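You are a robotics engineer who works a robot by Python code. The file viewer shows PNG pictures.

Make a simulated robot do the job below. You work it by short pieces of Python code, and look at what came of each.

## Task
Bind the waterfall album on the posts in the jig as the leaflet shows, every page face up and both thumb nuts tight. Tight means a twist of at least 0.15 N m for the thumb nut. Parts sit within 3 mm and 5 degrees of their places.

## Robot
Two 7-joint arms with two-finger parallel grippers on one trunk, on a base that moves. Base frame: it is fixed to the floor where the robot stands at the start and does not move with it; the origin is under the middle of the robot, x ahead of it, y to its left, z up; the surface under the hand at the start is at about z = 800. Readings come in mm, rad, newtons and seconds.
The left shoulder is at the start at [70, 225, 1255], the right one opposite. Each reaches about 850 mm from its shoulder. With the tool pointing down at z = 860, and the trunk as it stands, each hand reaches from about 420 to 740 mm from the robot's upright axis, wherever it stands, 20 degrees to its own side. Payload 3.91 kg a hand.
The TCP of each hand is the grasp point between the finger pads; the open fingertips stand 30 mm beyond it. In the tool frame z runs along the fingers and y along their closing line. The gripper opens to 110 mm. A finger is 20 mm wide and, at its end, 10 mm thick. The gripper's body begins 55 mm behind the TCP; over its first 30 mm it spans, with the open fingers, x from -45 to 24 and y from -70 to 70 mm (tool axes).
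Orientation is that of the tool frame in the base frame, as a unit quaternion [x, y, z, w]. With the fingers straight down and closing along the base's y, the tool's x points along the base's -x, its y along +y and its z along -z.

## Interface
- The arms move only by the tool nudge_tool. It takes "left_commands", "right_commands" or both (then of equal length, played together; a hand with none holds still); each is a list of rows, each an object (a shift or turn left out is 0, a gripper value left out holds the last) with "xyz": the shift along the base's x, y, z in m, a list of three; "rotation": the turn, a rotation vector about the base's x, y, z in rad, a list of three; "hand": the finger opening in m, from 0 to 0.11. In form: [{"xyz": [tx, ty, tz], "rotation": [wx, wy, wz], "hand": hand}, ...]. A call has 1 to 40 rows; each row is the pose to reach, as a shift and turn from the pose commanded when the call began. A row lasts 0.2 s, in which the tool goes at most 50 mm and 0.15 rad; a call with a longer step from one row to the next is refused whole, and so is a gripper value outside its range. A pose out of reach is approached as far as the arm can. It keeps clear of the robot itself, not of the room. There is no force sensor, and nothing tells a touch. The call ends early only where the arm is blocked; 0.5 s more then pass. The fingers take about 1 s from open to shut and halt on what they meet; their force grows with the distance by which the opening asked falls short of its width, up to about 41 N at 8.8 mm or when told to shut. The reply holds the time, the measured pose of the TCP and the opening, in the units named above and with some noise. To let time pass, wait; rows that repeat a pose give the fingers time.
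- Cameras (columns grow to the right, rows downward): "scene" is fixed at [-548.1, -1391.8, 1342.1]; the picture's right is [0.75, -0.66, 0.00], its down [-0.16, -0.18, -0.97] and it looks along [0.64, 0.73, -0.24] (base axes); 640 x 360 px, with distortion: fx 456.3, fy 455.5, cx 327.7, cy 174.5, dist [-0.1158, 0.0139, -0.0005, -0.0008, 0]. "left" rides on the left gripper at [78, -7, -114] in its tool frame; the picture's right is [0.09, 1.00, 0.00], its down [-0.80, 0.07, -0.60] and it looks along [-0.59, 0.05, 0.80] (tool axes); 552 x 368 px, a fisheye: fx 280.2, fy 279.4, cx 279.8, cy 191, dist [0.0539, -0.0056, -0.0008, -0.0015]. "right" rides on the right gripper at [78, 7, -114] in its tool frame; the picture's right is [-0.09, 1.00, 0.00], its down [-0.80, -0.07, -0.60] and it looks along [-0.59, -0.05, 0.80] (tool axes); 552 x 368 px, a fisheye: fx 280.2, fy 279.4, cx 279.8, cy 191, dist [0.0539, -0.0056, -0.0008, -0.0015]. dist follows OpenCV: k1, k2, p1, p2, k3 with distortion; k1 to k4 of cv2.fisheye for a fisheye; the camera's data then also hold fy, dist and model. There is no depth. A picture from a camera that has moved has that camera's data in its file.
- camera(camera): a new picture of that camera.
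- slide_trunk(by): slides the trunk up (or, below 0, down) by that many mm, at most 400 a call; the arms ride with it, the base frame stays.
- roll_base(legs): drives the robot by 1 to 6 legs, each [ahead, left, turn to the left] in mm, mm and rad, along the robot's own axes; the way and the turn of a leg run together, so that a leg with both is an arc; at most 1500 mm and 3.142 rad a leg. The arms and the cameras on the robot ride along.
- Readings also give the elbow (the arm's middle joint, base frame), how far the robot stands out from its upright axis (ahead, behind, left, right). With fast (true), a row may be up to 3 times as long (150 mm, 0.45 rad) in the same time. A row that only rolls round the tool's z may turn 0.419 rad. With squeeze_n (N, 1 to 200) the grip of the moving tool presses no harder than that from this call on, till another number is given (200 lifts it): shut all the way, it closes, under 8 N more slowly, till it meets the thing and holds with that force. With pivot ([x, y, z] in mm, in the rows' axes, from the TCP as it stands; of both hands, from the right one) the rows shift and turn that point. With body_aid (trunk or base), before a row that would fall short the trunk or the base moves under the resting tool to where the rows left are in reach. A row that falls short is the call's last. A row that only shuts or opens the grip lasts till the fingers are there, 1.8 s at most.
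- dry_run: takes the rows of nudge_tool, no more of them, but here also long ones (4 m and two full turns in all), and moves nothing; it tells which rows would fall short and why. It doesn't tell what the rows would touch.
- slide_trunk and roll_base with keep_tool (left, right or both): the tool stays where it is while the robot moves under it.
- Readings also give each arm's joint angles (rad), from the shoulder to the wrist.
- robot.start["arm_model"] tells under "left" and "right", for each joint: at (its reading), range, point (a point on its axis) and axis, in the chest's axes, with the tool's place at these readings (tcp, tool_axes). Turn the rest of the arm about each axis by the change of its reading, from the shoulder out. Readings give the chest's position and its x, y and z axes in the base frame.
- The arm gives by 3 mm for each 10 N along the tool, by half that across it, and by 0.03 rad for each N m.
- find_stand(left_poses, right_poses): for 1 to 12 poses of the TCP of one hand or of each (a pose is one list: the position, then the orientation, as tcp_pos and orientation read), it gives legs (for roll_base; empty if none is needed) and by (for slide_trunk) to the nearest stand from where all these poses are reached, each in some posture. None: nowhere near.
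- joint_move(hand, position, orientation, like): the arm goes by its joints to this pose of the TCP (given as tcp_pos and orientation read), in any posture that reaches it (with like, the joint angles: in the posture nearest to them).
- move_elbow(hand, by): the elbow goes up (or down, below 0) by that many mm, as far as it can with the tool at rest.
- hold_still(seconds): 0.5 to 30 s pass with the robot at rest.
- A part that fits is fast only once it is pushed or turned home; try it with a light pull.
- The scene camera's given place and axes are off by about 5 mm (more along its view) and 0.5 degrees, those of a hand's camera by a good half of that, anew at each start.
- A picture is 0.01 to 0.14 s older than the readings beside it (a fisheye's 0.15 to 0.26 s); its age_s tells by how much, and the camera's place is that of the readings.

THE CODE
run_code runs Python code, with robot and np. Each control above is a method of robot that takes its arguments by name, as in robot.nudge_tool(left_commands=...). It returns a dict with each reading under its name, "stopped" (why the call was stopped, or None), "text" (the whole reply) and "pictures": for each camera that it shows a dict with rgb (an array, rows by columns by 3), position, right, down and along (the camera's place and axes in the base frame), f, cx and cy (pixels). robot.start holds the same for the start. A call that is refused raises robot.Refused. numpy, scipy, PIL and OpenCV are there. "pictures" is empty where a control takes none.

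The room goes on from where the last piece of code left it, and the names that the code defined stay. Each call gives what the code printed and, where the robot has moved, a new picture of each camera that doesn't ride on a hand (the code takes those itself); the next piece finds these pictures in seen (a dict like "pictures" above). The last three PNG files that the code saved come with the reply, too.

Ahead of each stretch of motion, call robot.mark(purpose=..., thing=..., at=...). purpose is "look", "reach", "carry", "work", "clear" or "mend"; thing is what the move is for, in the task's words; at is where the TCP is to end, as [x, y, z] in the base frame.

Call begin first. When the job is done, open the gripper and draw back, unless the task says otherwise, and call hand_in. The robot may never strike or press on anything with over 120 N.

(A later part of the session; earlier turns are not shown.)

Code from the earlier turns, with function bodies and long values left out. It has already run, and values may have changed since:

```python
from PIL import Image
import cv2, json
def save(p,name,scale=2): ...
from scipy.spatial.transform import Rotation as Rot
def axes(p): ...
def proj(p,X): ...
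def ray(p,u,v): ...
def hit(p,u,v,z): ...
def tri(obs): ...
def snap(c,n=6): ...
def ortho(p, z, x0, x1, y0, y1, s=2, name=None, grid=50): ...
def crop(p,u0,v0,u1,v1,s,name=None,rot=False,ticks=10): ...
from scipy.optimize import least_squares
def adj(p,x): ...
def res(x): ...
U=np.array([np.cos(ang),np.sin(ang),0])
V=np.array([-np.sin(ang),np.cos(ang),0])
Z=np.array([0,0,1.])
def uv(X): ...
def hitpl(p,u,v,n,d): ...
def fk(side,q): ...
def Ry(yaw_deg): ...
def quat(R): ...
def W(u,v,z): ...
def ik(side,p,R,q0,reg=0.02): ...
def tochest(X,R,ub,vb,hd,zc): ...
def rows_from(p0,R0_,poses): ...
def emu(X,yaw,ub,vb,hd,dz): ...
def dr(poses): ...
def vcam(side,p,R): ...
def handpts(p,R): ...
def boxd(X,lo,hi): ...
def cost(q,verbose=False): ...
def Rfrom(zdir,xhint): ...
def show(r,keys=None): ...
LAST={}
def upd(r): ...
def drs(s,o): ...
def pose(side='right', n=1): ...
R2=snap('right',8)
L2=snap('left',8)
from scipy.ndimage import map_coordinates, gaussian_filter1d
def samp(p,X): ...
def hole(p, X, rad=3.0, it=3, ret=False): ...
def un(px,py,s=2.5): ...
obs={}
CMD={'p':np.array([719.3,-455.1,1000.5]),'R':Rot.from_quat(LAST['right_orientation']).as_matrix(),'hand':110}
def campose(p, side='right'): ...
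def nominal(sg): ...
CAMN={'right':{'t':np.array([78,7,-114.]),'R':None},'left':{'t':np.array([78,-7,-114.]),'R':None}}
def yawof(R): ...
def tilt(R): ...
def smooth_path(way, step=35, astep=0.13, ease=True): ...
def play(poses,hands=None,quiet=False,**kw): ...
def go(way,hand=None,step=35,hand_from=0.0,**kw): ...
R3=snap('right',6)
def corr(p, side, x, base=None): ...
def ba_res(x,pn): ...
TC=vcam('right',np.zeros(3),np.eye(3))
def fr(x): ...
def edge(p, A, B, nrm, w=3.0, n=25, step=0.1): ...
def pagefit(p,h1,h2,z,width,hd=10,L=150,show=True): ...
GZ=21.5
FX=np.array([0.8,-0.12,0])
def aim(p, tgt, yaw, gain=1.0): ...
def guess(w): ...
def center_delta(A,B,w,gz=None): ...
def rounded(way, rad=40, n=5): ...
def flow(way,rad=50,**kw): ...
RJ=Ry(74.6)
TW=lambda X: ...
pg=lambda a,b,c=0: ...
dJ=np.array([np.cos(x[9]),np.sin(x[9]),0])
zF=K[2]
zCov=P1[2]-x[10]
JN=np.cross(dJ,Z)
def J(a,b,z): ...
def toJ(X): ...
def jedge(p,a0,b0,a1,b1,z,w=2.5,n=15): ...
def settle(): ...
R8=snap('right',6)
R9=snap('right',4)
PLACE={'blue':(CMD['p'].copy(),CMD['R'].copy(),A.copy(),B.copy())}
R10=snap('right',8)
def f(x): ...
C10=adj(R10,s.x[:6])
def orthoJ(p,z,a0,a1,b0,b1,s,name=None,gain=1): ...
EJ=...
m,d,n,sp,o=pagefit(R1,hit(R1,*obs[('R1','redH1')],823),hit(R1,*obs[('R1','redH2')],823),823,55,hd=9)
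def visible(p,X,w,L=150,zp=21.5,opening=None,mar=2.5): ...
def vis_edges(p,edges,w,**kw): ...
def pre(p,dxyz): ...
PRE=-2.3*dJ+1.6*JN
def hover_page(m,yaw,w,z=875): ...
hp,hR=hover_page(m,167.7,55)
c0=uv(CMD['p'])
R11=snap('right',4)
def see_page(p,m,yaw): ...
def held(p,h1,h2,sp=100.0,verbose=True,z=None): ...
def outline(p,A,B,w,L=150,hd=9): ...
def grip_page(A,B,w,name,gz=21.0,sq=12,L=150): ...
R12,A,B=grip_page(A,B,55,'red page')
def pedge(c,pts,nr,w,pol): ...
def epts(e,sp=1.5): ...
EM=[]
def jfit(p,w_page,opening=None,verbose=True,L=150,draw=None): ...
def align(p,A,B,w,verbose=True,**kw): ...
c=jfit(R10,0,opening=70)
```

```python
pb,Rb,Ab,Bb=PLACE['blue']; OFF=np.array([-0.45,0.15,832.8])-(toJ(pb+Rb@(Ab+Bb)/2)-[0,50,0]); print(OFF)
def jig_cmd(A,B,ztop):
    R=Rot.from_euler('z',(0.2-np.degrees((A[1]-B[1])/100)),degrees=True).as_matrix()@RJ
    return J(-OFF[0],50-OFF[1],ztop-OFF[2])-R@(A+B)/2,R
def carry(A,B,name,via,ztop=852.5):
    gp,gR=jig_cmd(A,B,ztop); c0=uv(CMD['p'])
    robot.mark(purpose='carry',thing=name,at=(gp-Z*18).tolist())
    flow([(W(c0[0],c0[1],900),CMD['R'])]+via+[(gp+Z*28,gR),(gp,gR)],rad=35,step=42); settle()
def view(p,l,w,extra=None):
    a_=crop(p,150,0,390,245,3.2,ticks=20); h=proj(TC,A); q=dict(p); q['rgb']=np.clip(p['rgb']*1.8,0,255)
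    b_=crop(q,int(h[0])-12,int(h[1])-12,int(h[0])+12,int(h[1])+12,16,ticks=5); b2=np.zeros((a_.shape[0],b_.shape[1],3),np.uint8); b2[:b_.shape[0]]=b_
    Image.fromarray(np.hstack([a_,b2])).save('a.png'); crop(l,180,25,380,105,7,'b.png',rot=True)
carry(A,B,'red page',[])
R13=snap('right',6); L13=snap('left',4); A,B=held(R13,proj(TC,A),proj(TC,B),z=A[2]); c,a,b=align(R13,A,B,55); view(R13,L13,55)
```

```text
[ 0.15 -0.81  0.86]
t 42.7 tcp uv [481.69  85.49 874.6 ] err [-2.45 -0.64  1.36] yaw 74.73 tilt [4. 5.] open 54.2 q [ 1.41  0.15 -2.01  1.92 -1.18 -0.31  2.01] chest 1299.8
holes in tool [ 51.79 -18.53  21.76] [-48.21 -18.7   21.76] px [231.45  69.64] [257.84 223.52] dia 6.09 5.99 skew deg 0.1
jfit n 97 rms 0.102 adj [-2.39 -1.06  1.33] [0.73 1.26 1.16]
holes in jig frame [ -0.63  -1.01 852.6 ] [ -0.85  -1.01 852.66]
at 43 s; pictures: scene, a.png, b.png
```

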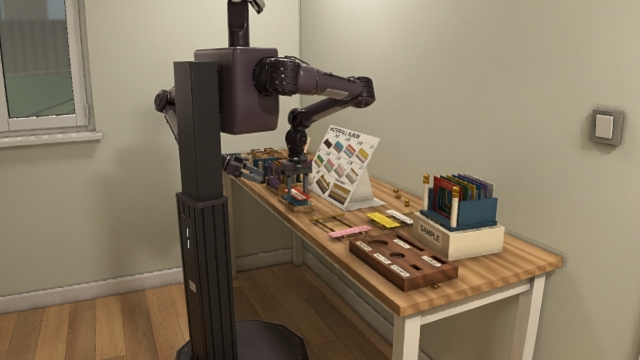

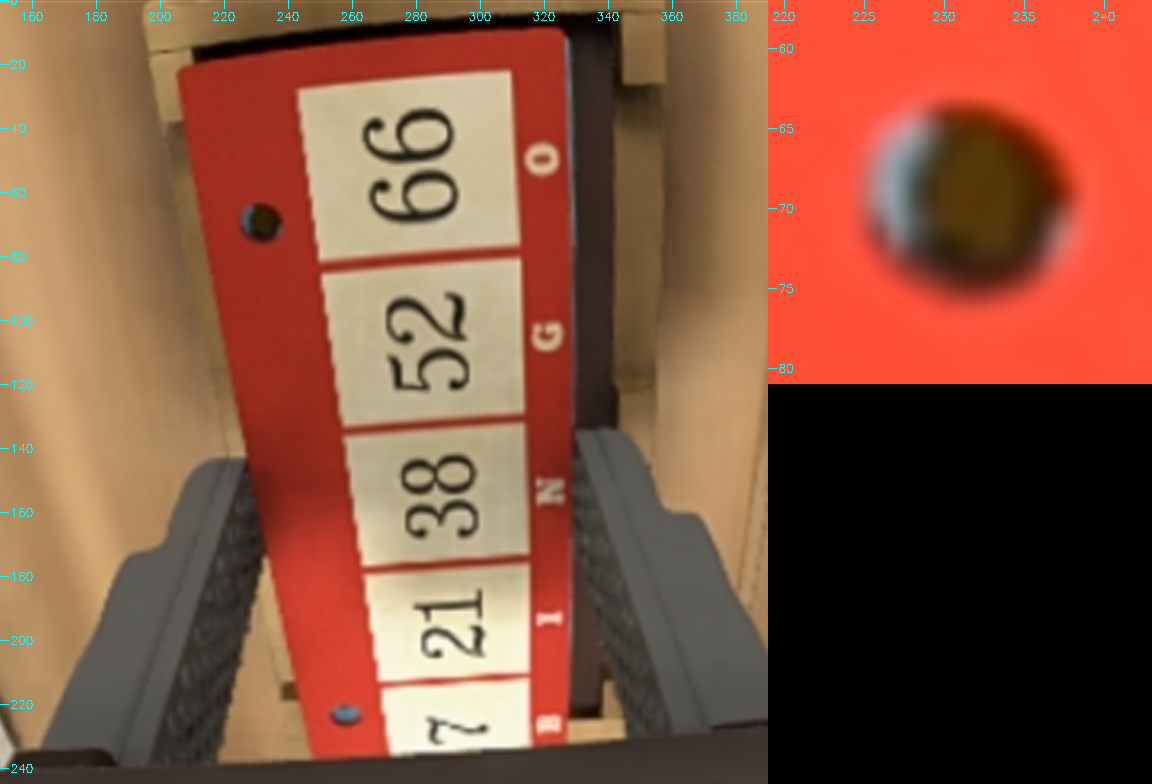

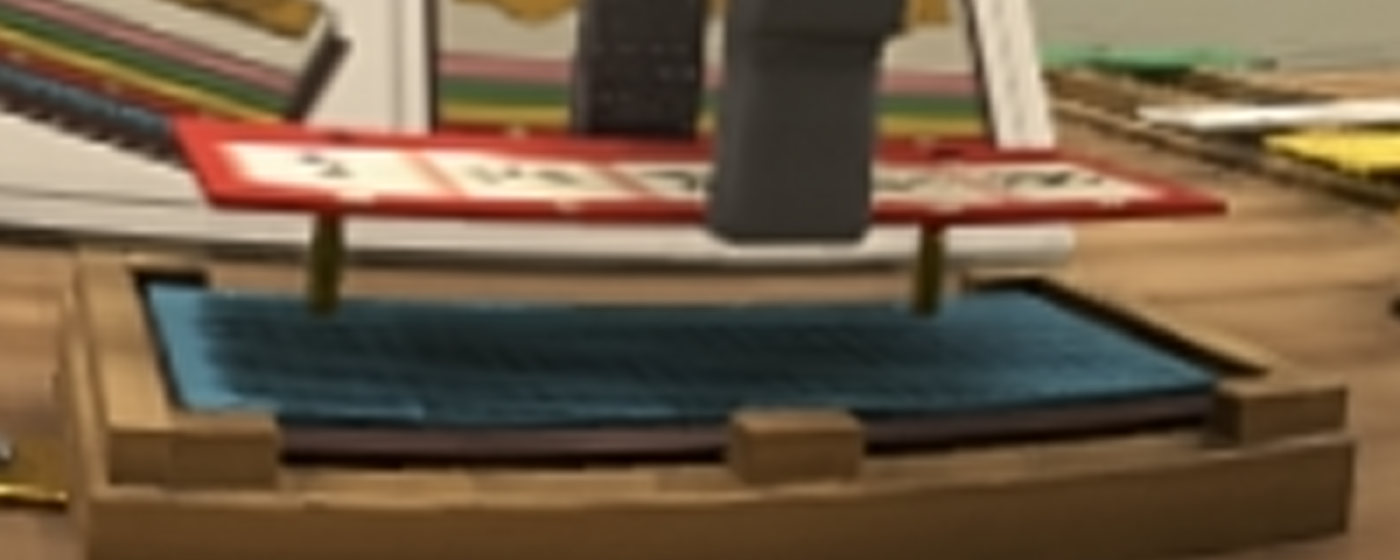

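```python
def enter(a,b,ztop=845.5):
    m=(a+b)/2; g0=CMD['p']-m[0]*JN-m[1]*dJ; dz=m[2]-ztop
    dy=(b[0]-a[0])/100
    gR=Rot.from_euler('z',dy if abs(dy)>0.003 else 0).as_matrix()@CMD['R']
    play([(g0-Z*d_,gR) for d_ in (0.15*dz,0.35*dz,0.65*dz,dz)]); settle()
enter(a,b)
R14=snap('right',4); L14=snap('left',4); c,a,b=align(R14,A,B,55); view(R14,L14,55)
```

```text
t 44.6 tcp uv [484.12  85.33 867.4 ] err [-0.76 -1.8   1.29] yaw 74.73 tilt [5. 4.] open 54.2 q [ 1.4   0.15 -2.02  1.9  -1.17 -0.32  1.99] chest 1299.8
jfit n 89 rms 0.111 adj [-2.46 -0.94  0.91] [-0.86 -0.29  0.61]
holes in jig frame [  0.68  -0.48 846.11] [  0.23  -0.48 846.16]
at 45 s; pictures: scene, a.png, b.png
```

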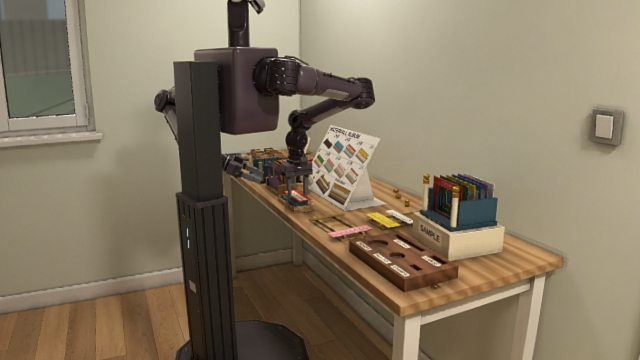

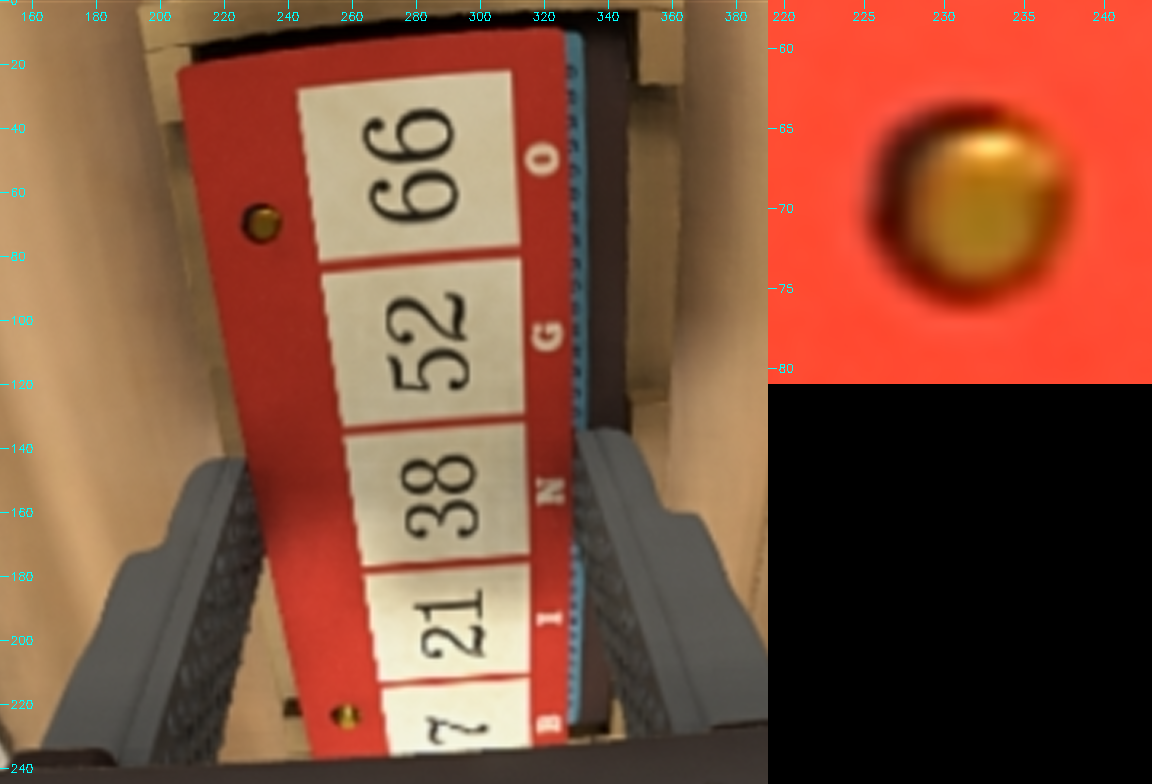

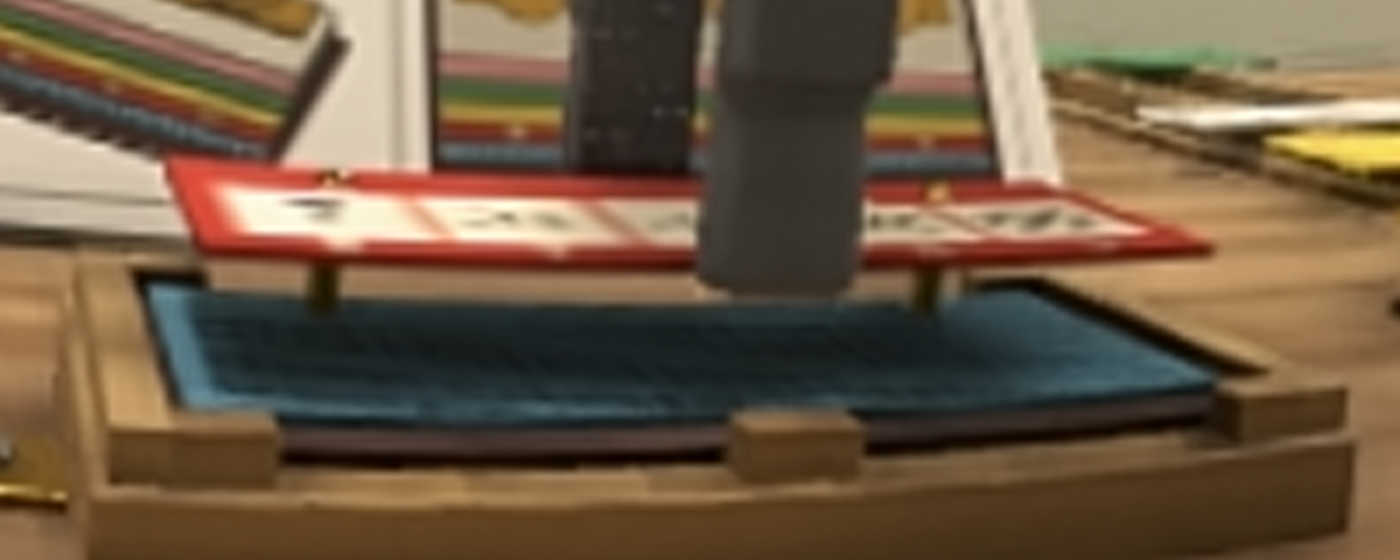

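```python
def lower_release(a,b,ztop,w,name):
    m=(a+b)/2; g0=CMD['p']-0.6*m[0]*JN-0.6*m[1]*dJ; dz=m[2]-ztop
    play([(g0-Z*dz*f_,CMD['R']) for f_ in (0.2,0.55,0.87,1.0)])
    robot.mark(purpose='clear',thing=name,at=(CMD['p']+Z*30).tolist())
    play([(CMD['p'],CMD['R'])],hands=[w+9],quiet=True); CMD['hand']=w+9
lower_release(a,b,833.5,55,'red page')
mY,d,n,sp,o=pagefit(R3,hit(R3,*obs[('R3','yelH1')],822.2),hit(R3,*obs[('R3','yelH2')],822.2),822.2,50,hd=9,show=False)
hp,hR=hover_page(mY,73.9,50)
robot.mark(purpose='reach',thing='yellow page',at=[hp[0],hp[1],843])
c0=uv(CMD['p'])
r=flow([(W(c0[0],c0[1],902),CMD['R']),(W(520,-130,910),hR),(hp+Z*33,hR),(hp,hR)],rad=35,hand=67,hand_from=0.3,step=42); settle()
R15=snap('right',4); crop(R15,60,0,500,260,2.5,'a.png',ticks=20); L15=snap('left',4); crop(L15,180,25,380,105,7,'b.png',rot=True)
A,B=see_page(R15,mY,73.9); _=outline(R15,A,B,50)
```

```text
t 46.3 tcp uv [484.21  87.63 856.5 ] err [-0.4   0.21  3.02] yaw 74.73 tilt [5. 4.] open 54.2 q [ 1.38  0.14 -2.04  1.87 -1.15 -0.33  1.97] chest 1299.8
t 51.0 tcp uv [ 659.48 -241.75  875.7 ] err [-1.86  0.17  0.7 ] yaw 74.22 tilt [-3.  2.] open 67.1 q [ 1.59  1.26 -2.16  1.89 -1.02 -0.17  0.85] chest 1300.0
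holes in tool [ 52.92 -18.04  53.29] [-47.08 -18.42  53.29] px [240.44  56.45] [260.58 193.59] dia 5.94 5.52 skew deg 0.22
{'spine': -0.1, 'spine_far': -0.1, 'fore': -1.3, 'fore_far': 0.1, 'end': 0.1}
at 52 s; pictures: scene, a.png, b.png
```

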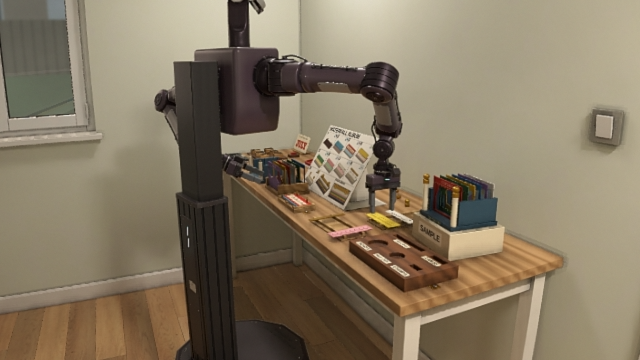

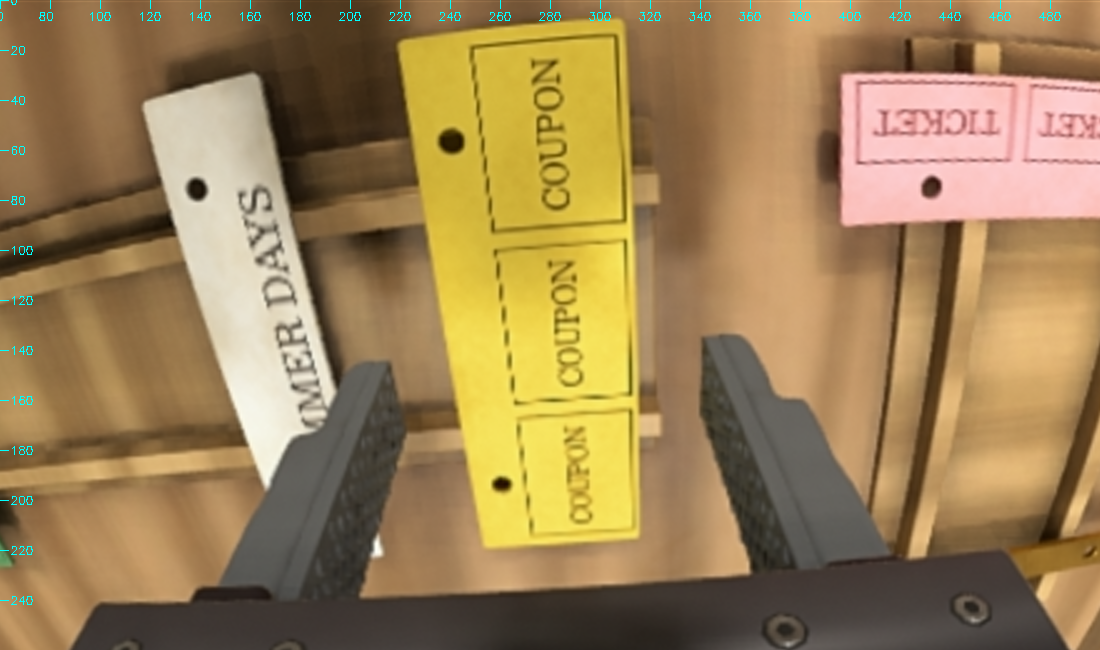

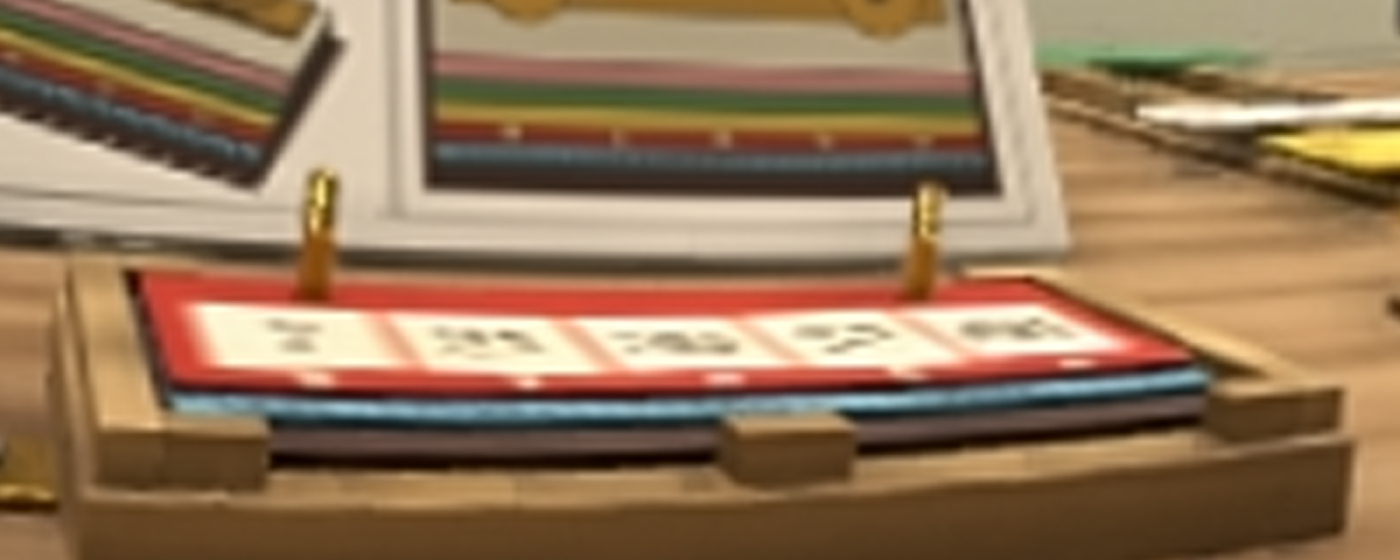

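```python
def grip_page(A,B,w,name,gz=21.3,sq=12,bias=1.2):
    dl=center_delta(A,B,w,gz); sk=np.degrees((A[1]-B[1])/100)-0.15
    gR=Rot.from_euler('z',-sk if abs(sk)>0.15 else 0,degrees=True).as_matrix()@CMD['R']; gp=CMD['p']+dl-Z*bias
    robot.mark(purpose='reach',thing=name,at=gp.tolist())
    go([(gp+Z*12,gR),(gp,gR)],hand=w+11,step=16,quiet=True); settle()
    p=snap('right',4); A,B=held(p,*guess(w)); dl=center_delta(A,B,w,gz); print('left to go',uv(dl))
    if np.linalg.norm(dl)>5: print('too far off'); return p,A,B
    if dl[2]<-0.7 or dl[2]>1.5 or abs(dl@CMD['R'][:,1])>1.5:
        play([(CMD['p']+dl,CMD['R'])]*2,hands=[None,0],squeeze_n=sq)
    else: play([(CMD['p'],CMD['R'])],hands=[0],squeeze_n=sq)
    CMD['hand']=0
    p=snap('right',4); A,B=held(p,*guess(w)); return p,A,B
R16,A,B=grip_page(A,B,50,'yellow page')
ok=abs(LAST['right_opening']-50)<2 and A[2]<22.5
print(ok)
if ok:
    carry(A,B,'yellow page',[(W(530,-150,910),RJ)])
    R17=snap('right',6); L17=snap('left',4); A,B=held(R17,proj(TC,A),proj(TC,B),z=A[2]); c,a,b=align(R17,A,B,50); view(R17,L17,50)
```

```text
holes in tool [ 50.61 -15.48  19.49] [-49.39 -15.1   19.49] px [237.39  72.23] [263.27 226.83] dia 5.88 5.62 skew deg -0.21
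left to go [-0.83  0.2   1.81]
t 54.5 tcp uv [ 661.62 -243.13  843.4 ] err [-0.97  0.74 -0.22] yaw 73.58 tilt [0. 0.] open 49.5 q [ 1.5   1.21 -2.17  1.82 -0.93 -0.18  0.84] chest 1300.0
holes in tool [ 51.86 -16.04  20.77] [-48.14 -15.89  20.77] px [236.21  69.29] [261.94 224.22] dia 5.89 5.58 skew deg -0.09
True
t 58.4 tcp uv [486.29  86.86 875.  ] err [-0.37  0.66  2.59] yaw 75.21 tilt [-2.  7.] open 49.4 q [ 1.4   0.16 -1.99  1.91 -1.19 -0.31  1.97] chest 1301.6
holes in tool [ 51.81 -16.02  20.77] [-48.19 -15.99  20.77] px [236.28  69.39] [261.81 224.28] dia 5.92 5.83 skew deg -0.02
jfit n 90 rms 0.128 adj [-2.38 -0.91  1.42] [-1.16  0.92  1.1 ]
holes in jig frame [  0.49  -0.25 853.82] [ -0.75  -0.26 853.94]
at 59 s; pictures: scene, a.png, b.png
```

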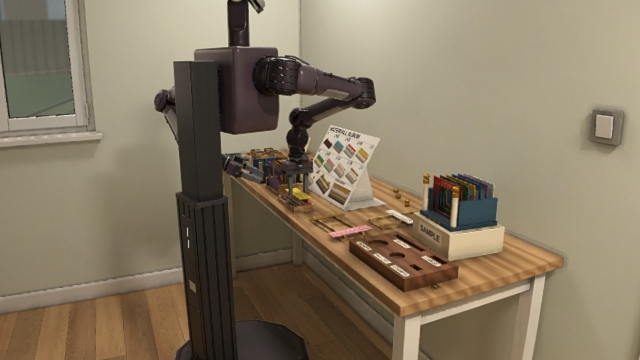

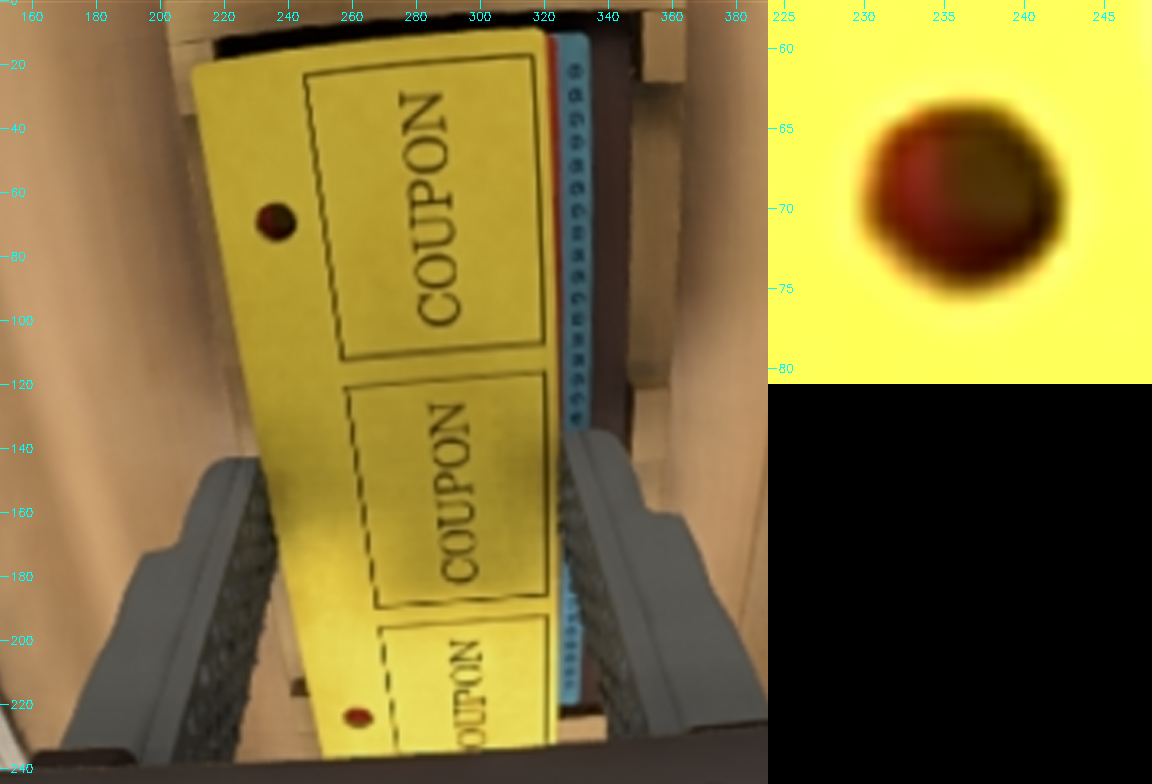

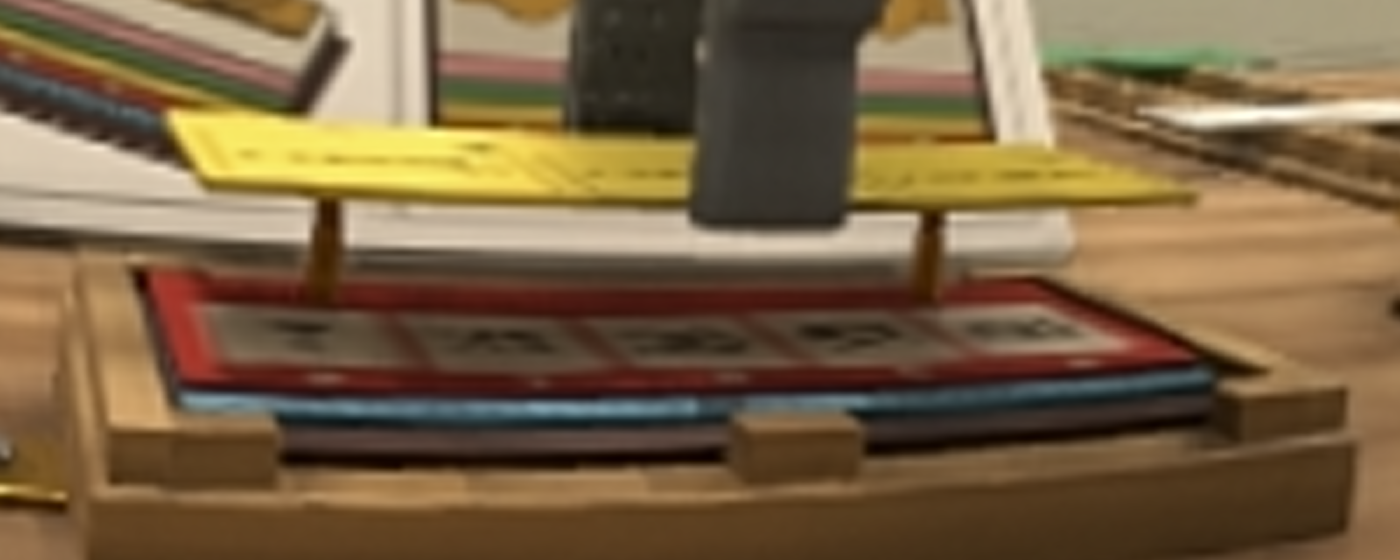

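```python
enter(a,b,845.2)
R18=snap('right',4); L18=snap('left',4); c,a,b=align(R18,A,B,50); view(R18,L18,50)
```

```text
t 60.0 tcp uv [486.29  86.13 866.1 ] err [-0.5  -0.32  2.37] yaw 74.15 tilt [-3.  2.] open 49.4 q [ 1.38  0.16 -2.    1.88 -1.18 -0.32  1.97] chest 1301.5
jfit n 87 rms 0.137 adj [-2.33 -0.95  2.23] [-0.72  1.01 -0.07]
holes in jig frame [ -0.11  -0.64 844.91] [  0.27  -0.64 844.8 ]
at 61 s; pictures: scene, a.png, b.png
```

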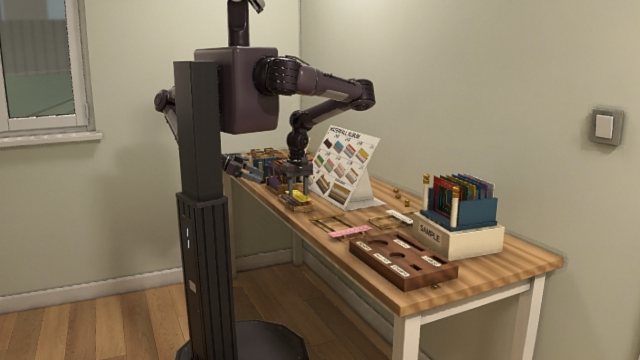

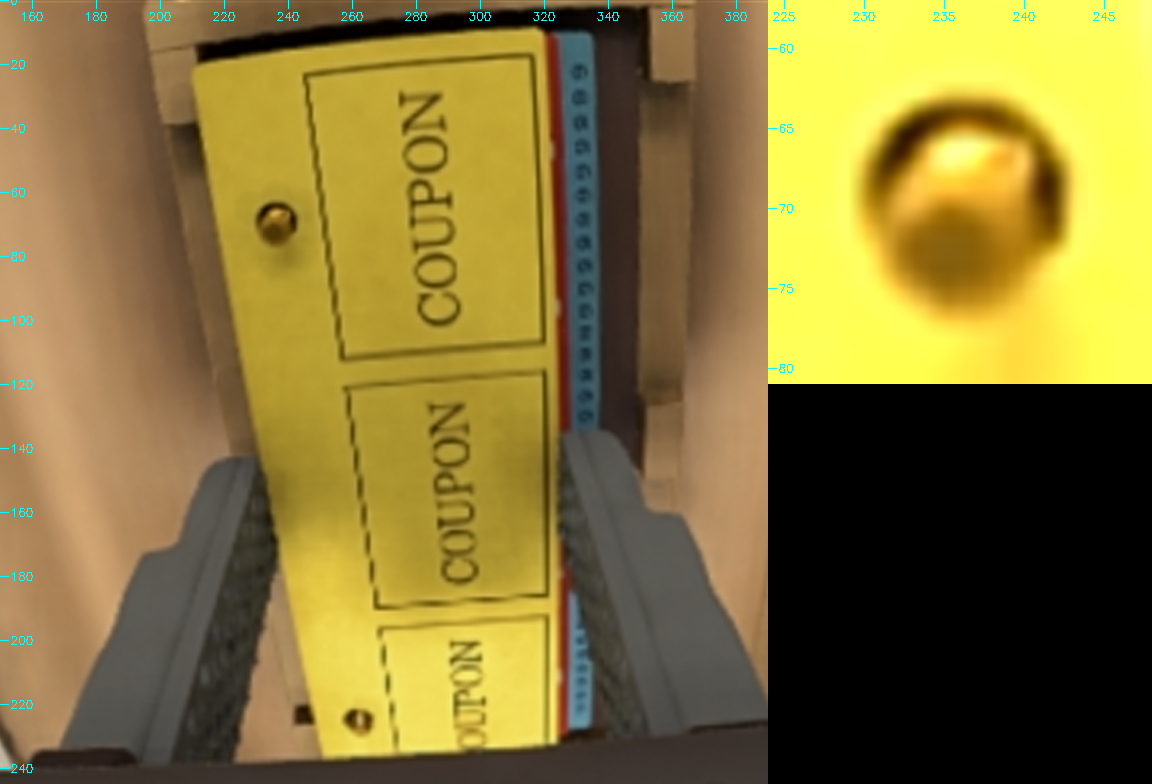

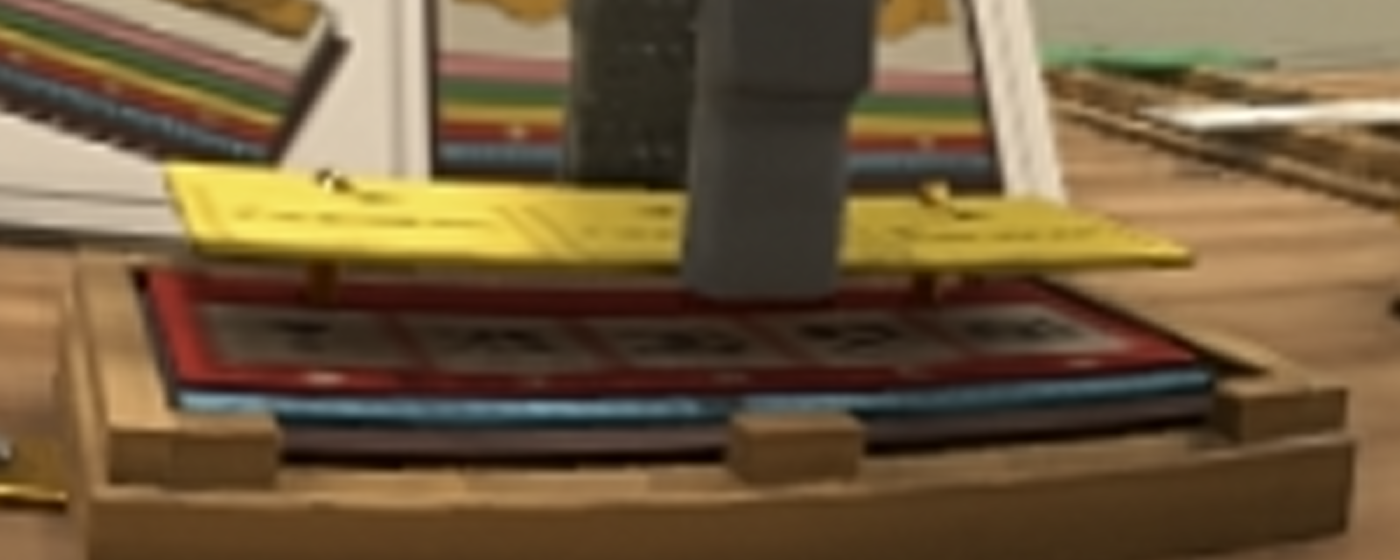

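```python
lower_release(a,b,834,50,'yellow page')
im1=ortho(R2,803,700,950,-600,-250,3,None,grid=50); 
def orthoW(p,z,u0,u1,v0,v1,s,name=None,gain=1,grid=20):
    aa=u1-(np.arange(int((u1-u0)*s))+.5)/s; bb=v1-(np.arange(int((v1-v0)*s))+.5)/s
    AA,BB=np.meshgrid(aa,bb,indexing='ij'); X=z*Z+AA[...,None]*U+BB[...,None]*V
    im=np.clip(samp(p,X)*gain,0,255).astype(np.uint8).copy()
    for a in range(int(np.ceil(u0/grid)*grid),int(u1),grid): r_=int((u1-a)*s); cv2.line(im,(0,r_),(8,r_),(0,255,255),1); cv2.putText(im,str(a),(10,r_+4),0,0.38,(0,255,255),1)
    for b in range(int(np.ceil(v0/grid)*grid),int(v1),grid): c_=int((v1-b)*s); cv2.line(im,(c_,0),(c_,8),(0,255,255),1); cv2.putText(im,str(b),(c_-10,20),0,0.38,(0,255,255),1)
    if name: Image.fromarray(im).save(name)
    return im
_=orthoW(R2,803,780,1040,-340,40,3.5,'a.png'); _=orthoW(R3,803,860,1040,-340,-100,4,'b.png')
# gripper housing half width from the camera picture (front face at tool x=24)
for q in [(28,352),(508,362),(73,297),(485,287)]: print(hitpl(TC,*q,np.array([1.,0,0]),24))
```

```text
t 61.5 tcp uv [487.21  87.32 858.  ] err [0.46 0.48 5.12] yaw 74.15 tilt [-2.  7.] open 49.5 q [ 1.36  0.16 -2.01  1.86 -1.16 -0.33  1.95] chest 1301.7
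[  24.    -60.77 -101.2 ]
[  24.     47.77 -103.51]
[ 24.   -53.75 -82.61]
[ 24.    50.69 -84.7 ]
at 62 s; pictures: scene, a.png, b.png
```

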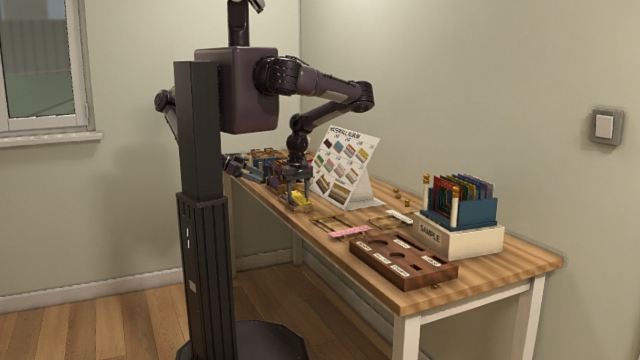

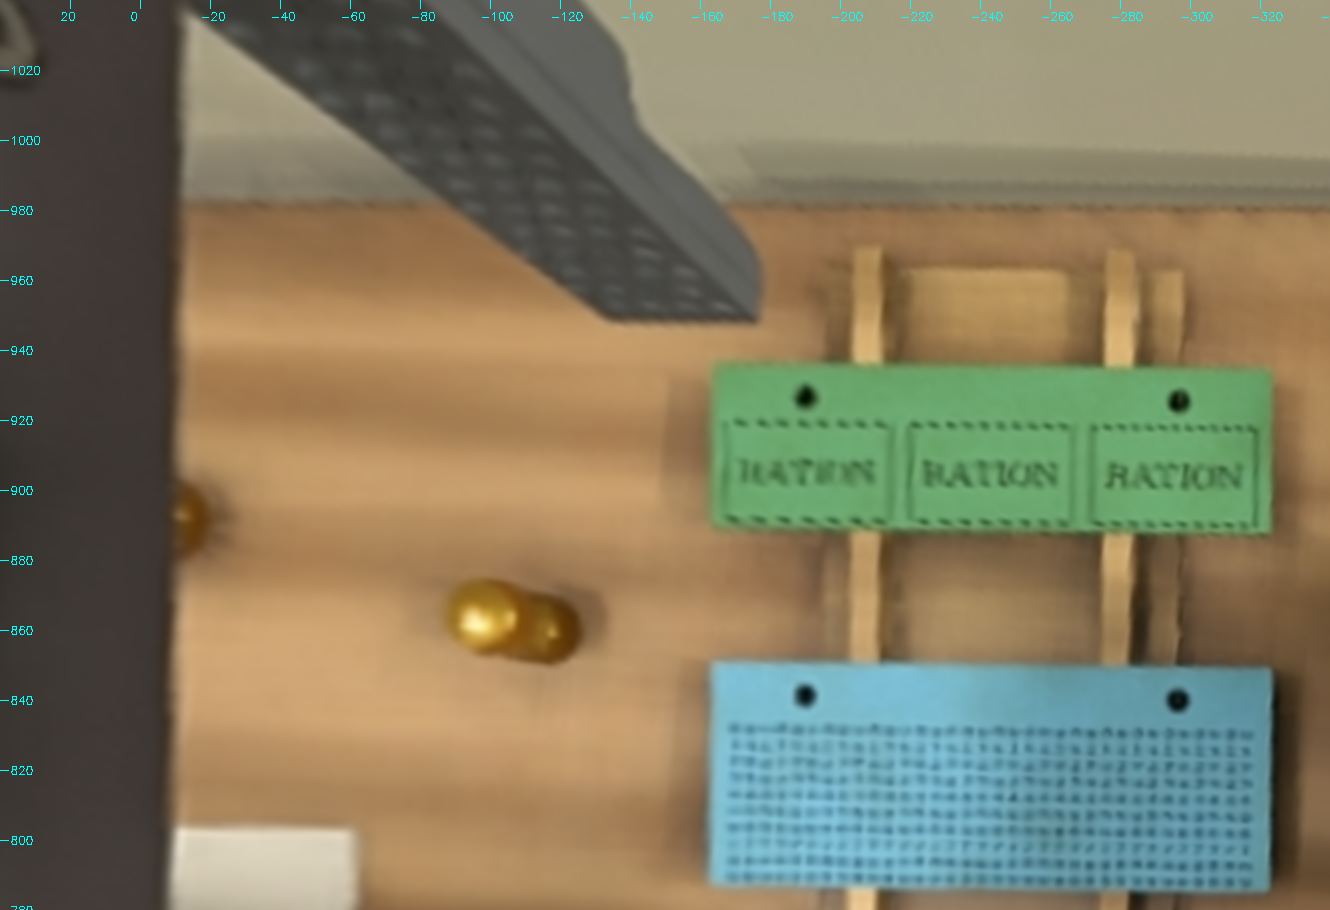

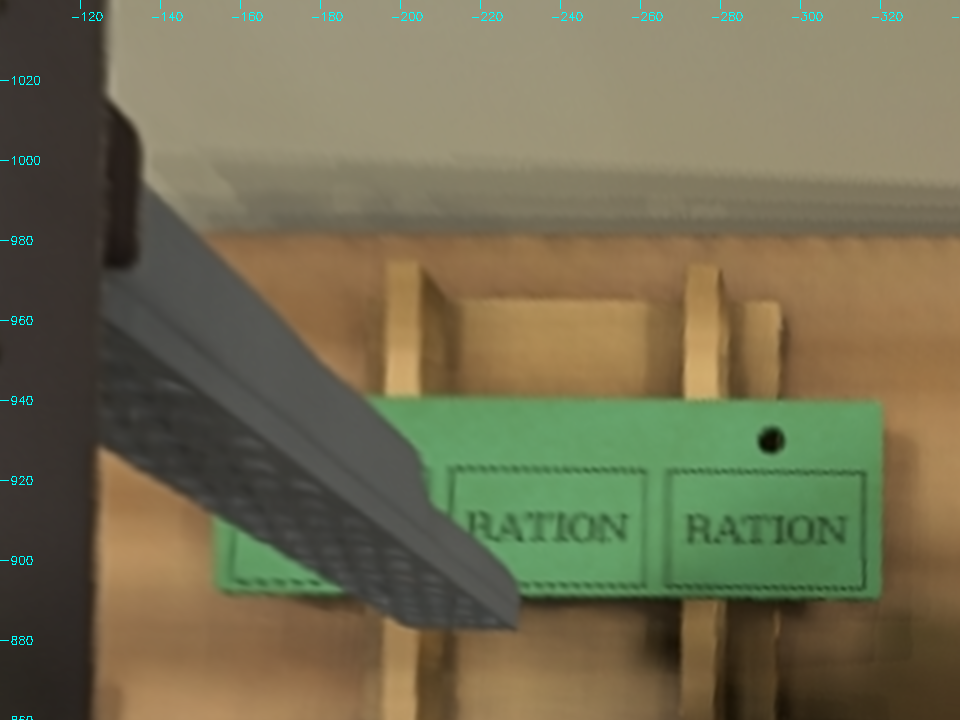

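```python
mG,d,n,sp,o=pagefit(R2,hit(R2,*obs[('R2','grH1')],821.7),hit(R2,*obs[('R2','grH2')],821.7),821.7,44,hd=9,show=False); mG=mG+V*2.5
hp,hR=hover_page(mG,73.9,44,z=872)
c0=uv(CMD['p']); way=[(W(c0[0],c0[1],902),CMD['R']),(W(530,-150,910),hR),(hp+Z*30-U*15,hR),(hp,hR)]
t=robot.dry_run(right_commands=rows_from(CMD['p'],CMD['R'],way+[(hp-Z*32,hR)]))['text']; print(t)
if 'every row' in t:
    robot.mark(purpose='reach',thing='green page',at=[hp[0],hp[1],843])
    r=flow(way,rad=35,hand=61,hand_from=0.3,step=42); settle()
    R19=snap('right',4); crop(R19,60,0,500,260,2.5,'a.png',ticks=20); L19=snap('left',4); crop(L19,180,25,380,105,7,'b.png',rot=True)
    A,B=see_page(R19,mG,73.9); _=outline(R19,A,B,44)
```

```text
every row is in reach
t 67.4 tcp uv [ 904.16 -244.37  873.5 ] err [-1.41  0.62  1.5 ] yaw 74.06 tilt [1. 2.] open 61.3 q [ 1.42  0.49 -2.23  0.52 -1.03  0.53  0.5 ] chest 1298.3
holes in tool [ 51.75 -13.75  49.82] [-48.25 -13.93  49.82] px [247.38  58.54] [266.53 197.25] dia 5.91 5.53 skew deg 0.1
{'spine': 0.0, 'spine_far': -0.1, 'fore': -2.2, 'fore_far': -1.6, 'end': -0.1}
at 68 s; pictures: scene, a.png, b.png
```

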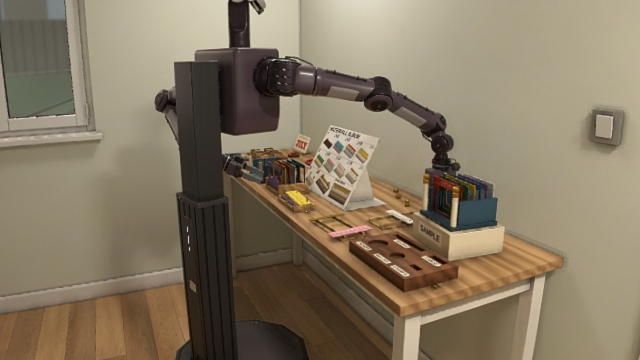

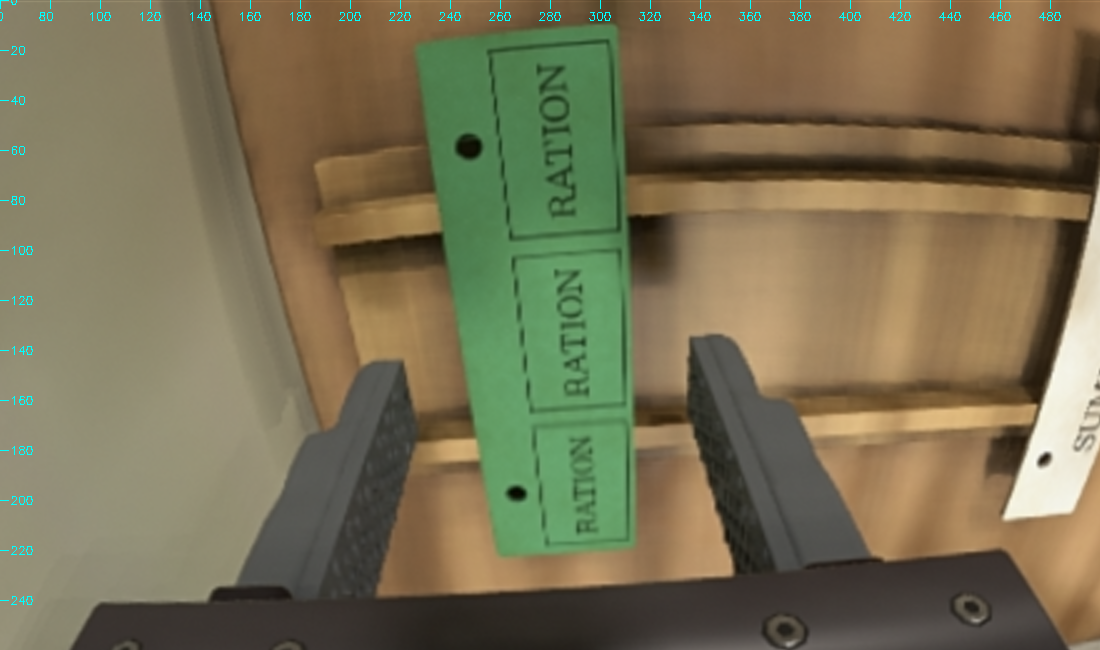

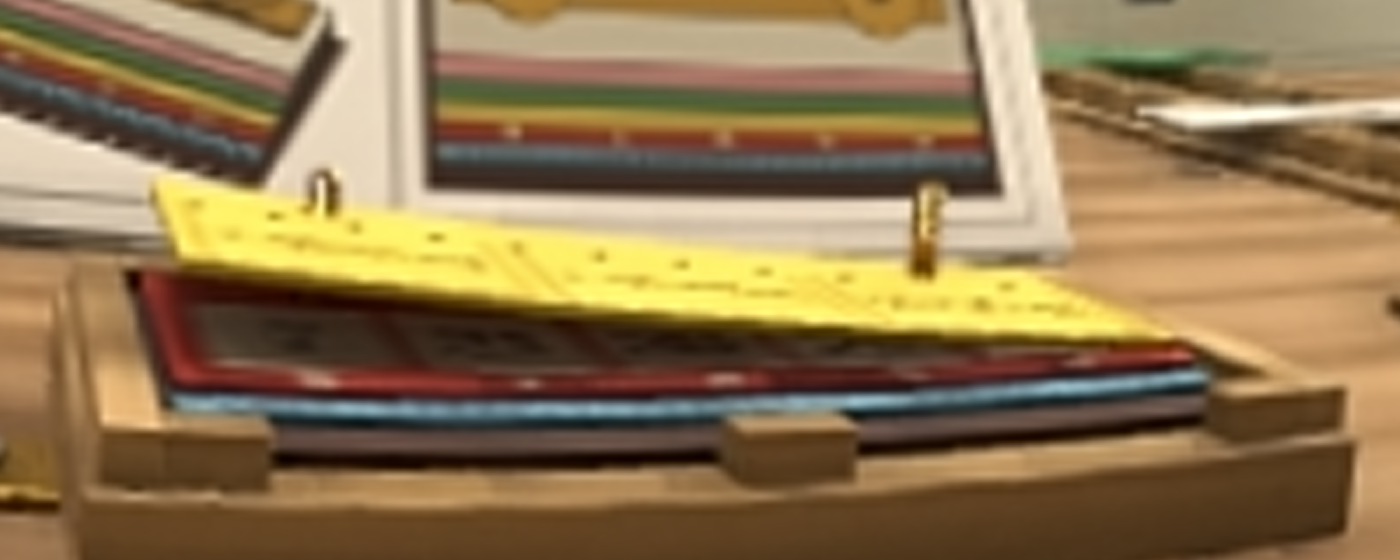

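```python
L19=snap('left',12)
ims=[crop(p,320,55,348,85,18,ticks=5) for p in (L2,L17,L19)]
ims2=[crop(p,233,55,261,85,18,ticks=5) for p in (L2,L17,L19)]
Image.fromarray(np.vstack([np.hstack(ims),np.hstack(ims2)])).save('a.png')
crop(L19,190,35,370,95,8.5,'b.png',ticks=10)
ims=[crop(R9,210,60,240,90,18,ticks=5),crop(R18,221,56,251,86,18,ticks=5),crop(R18,247,210,277,240,18,ticks=5)]
Image.fromarray(np.hstack(ims)).save('c.png')
```

```text
at 68 s; pictures: a.png, b.png, c.png
```

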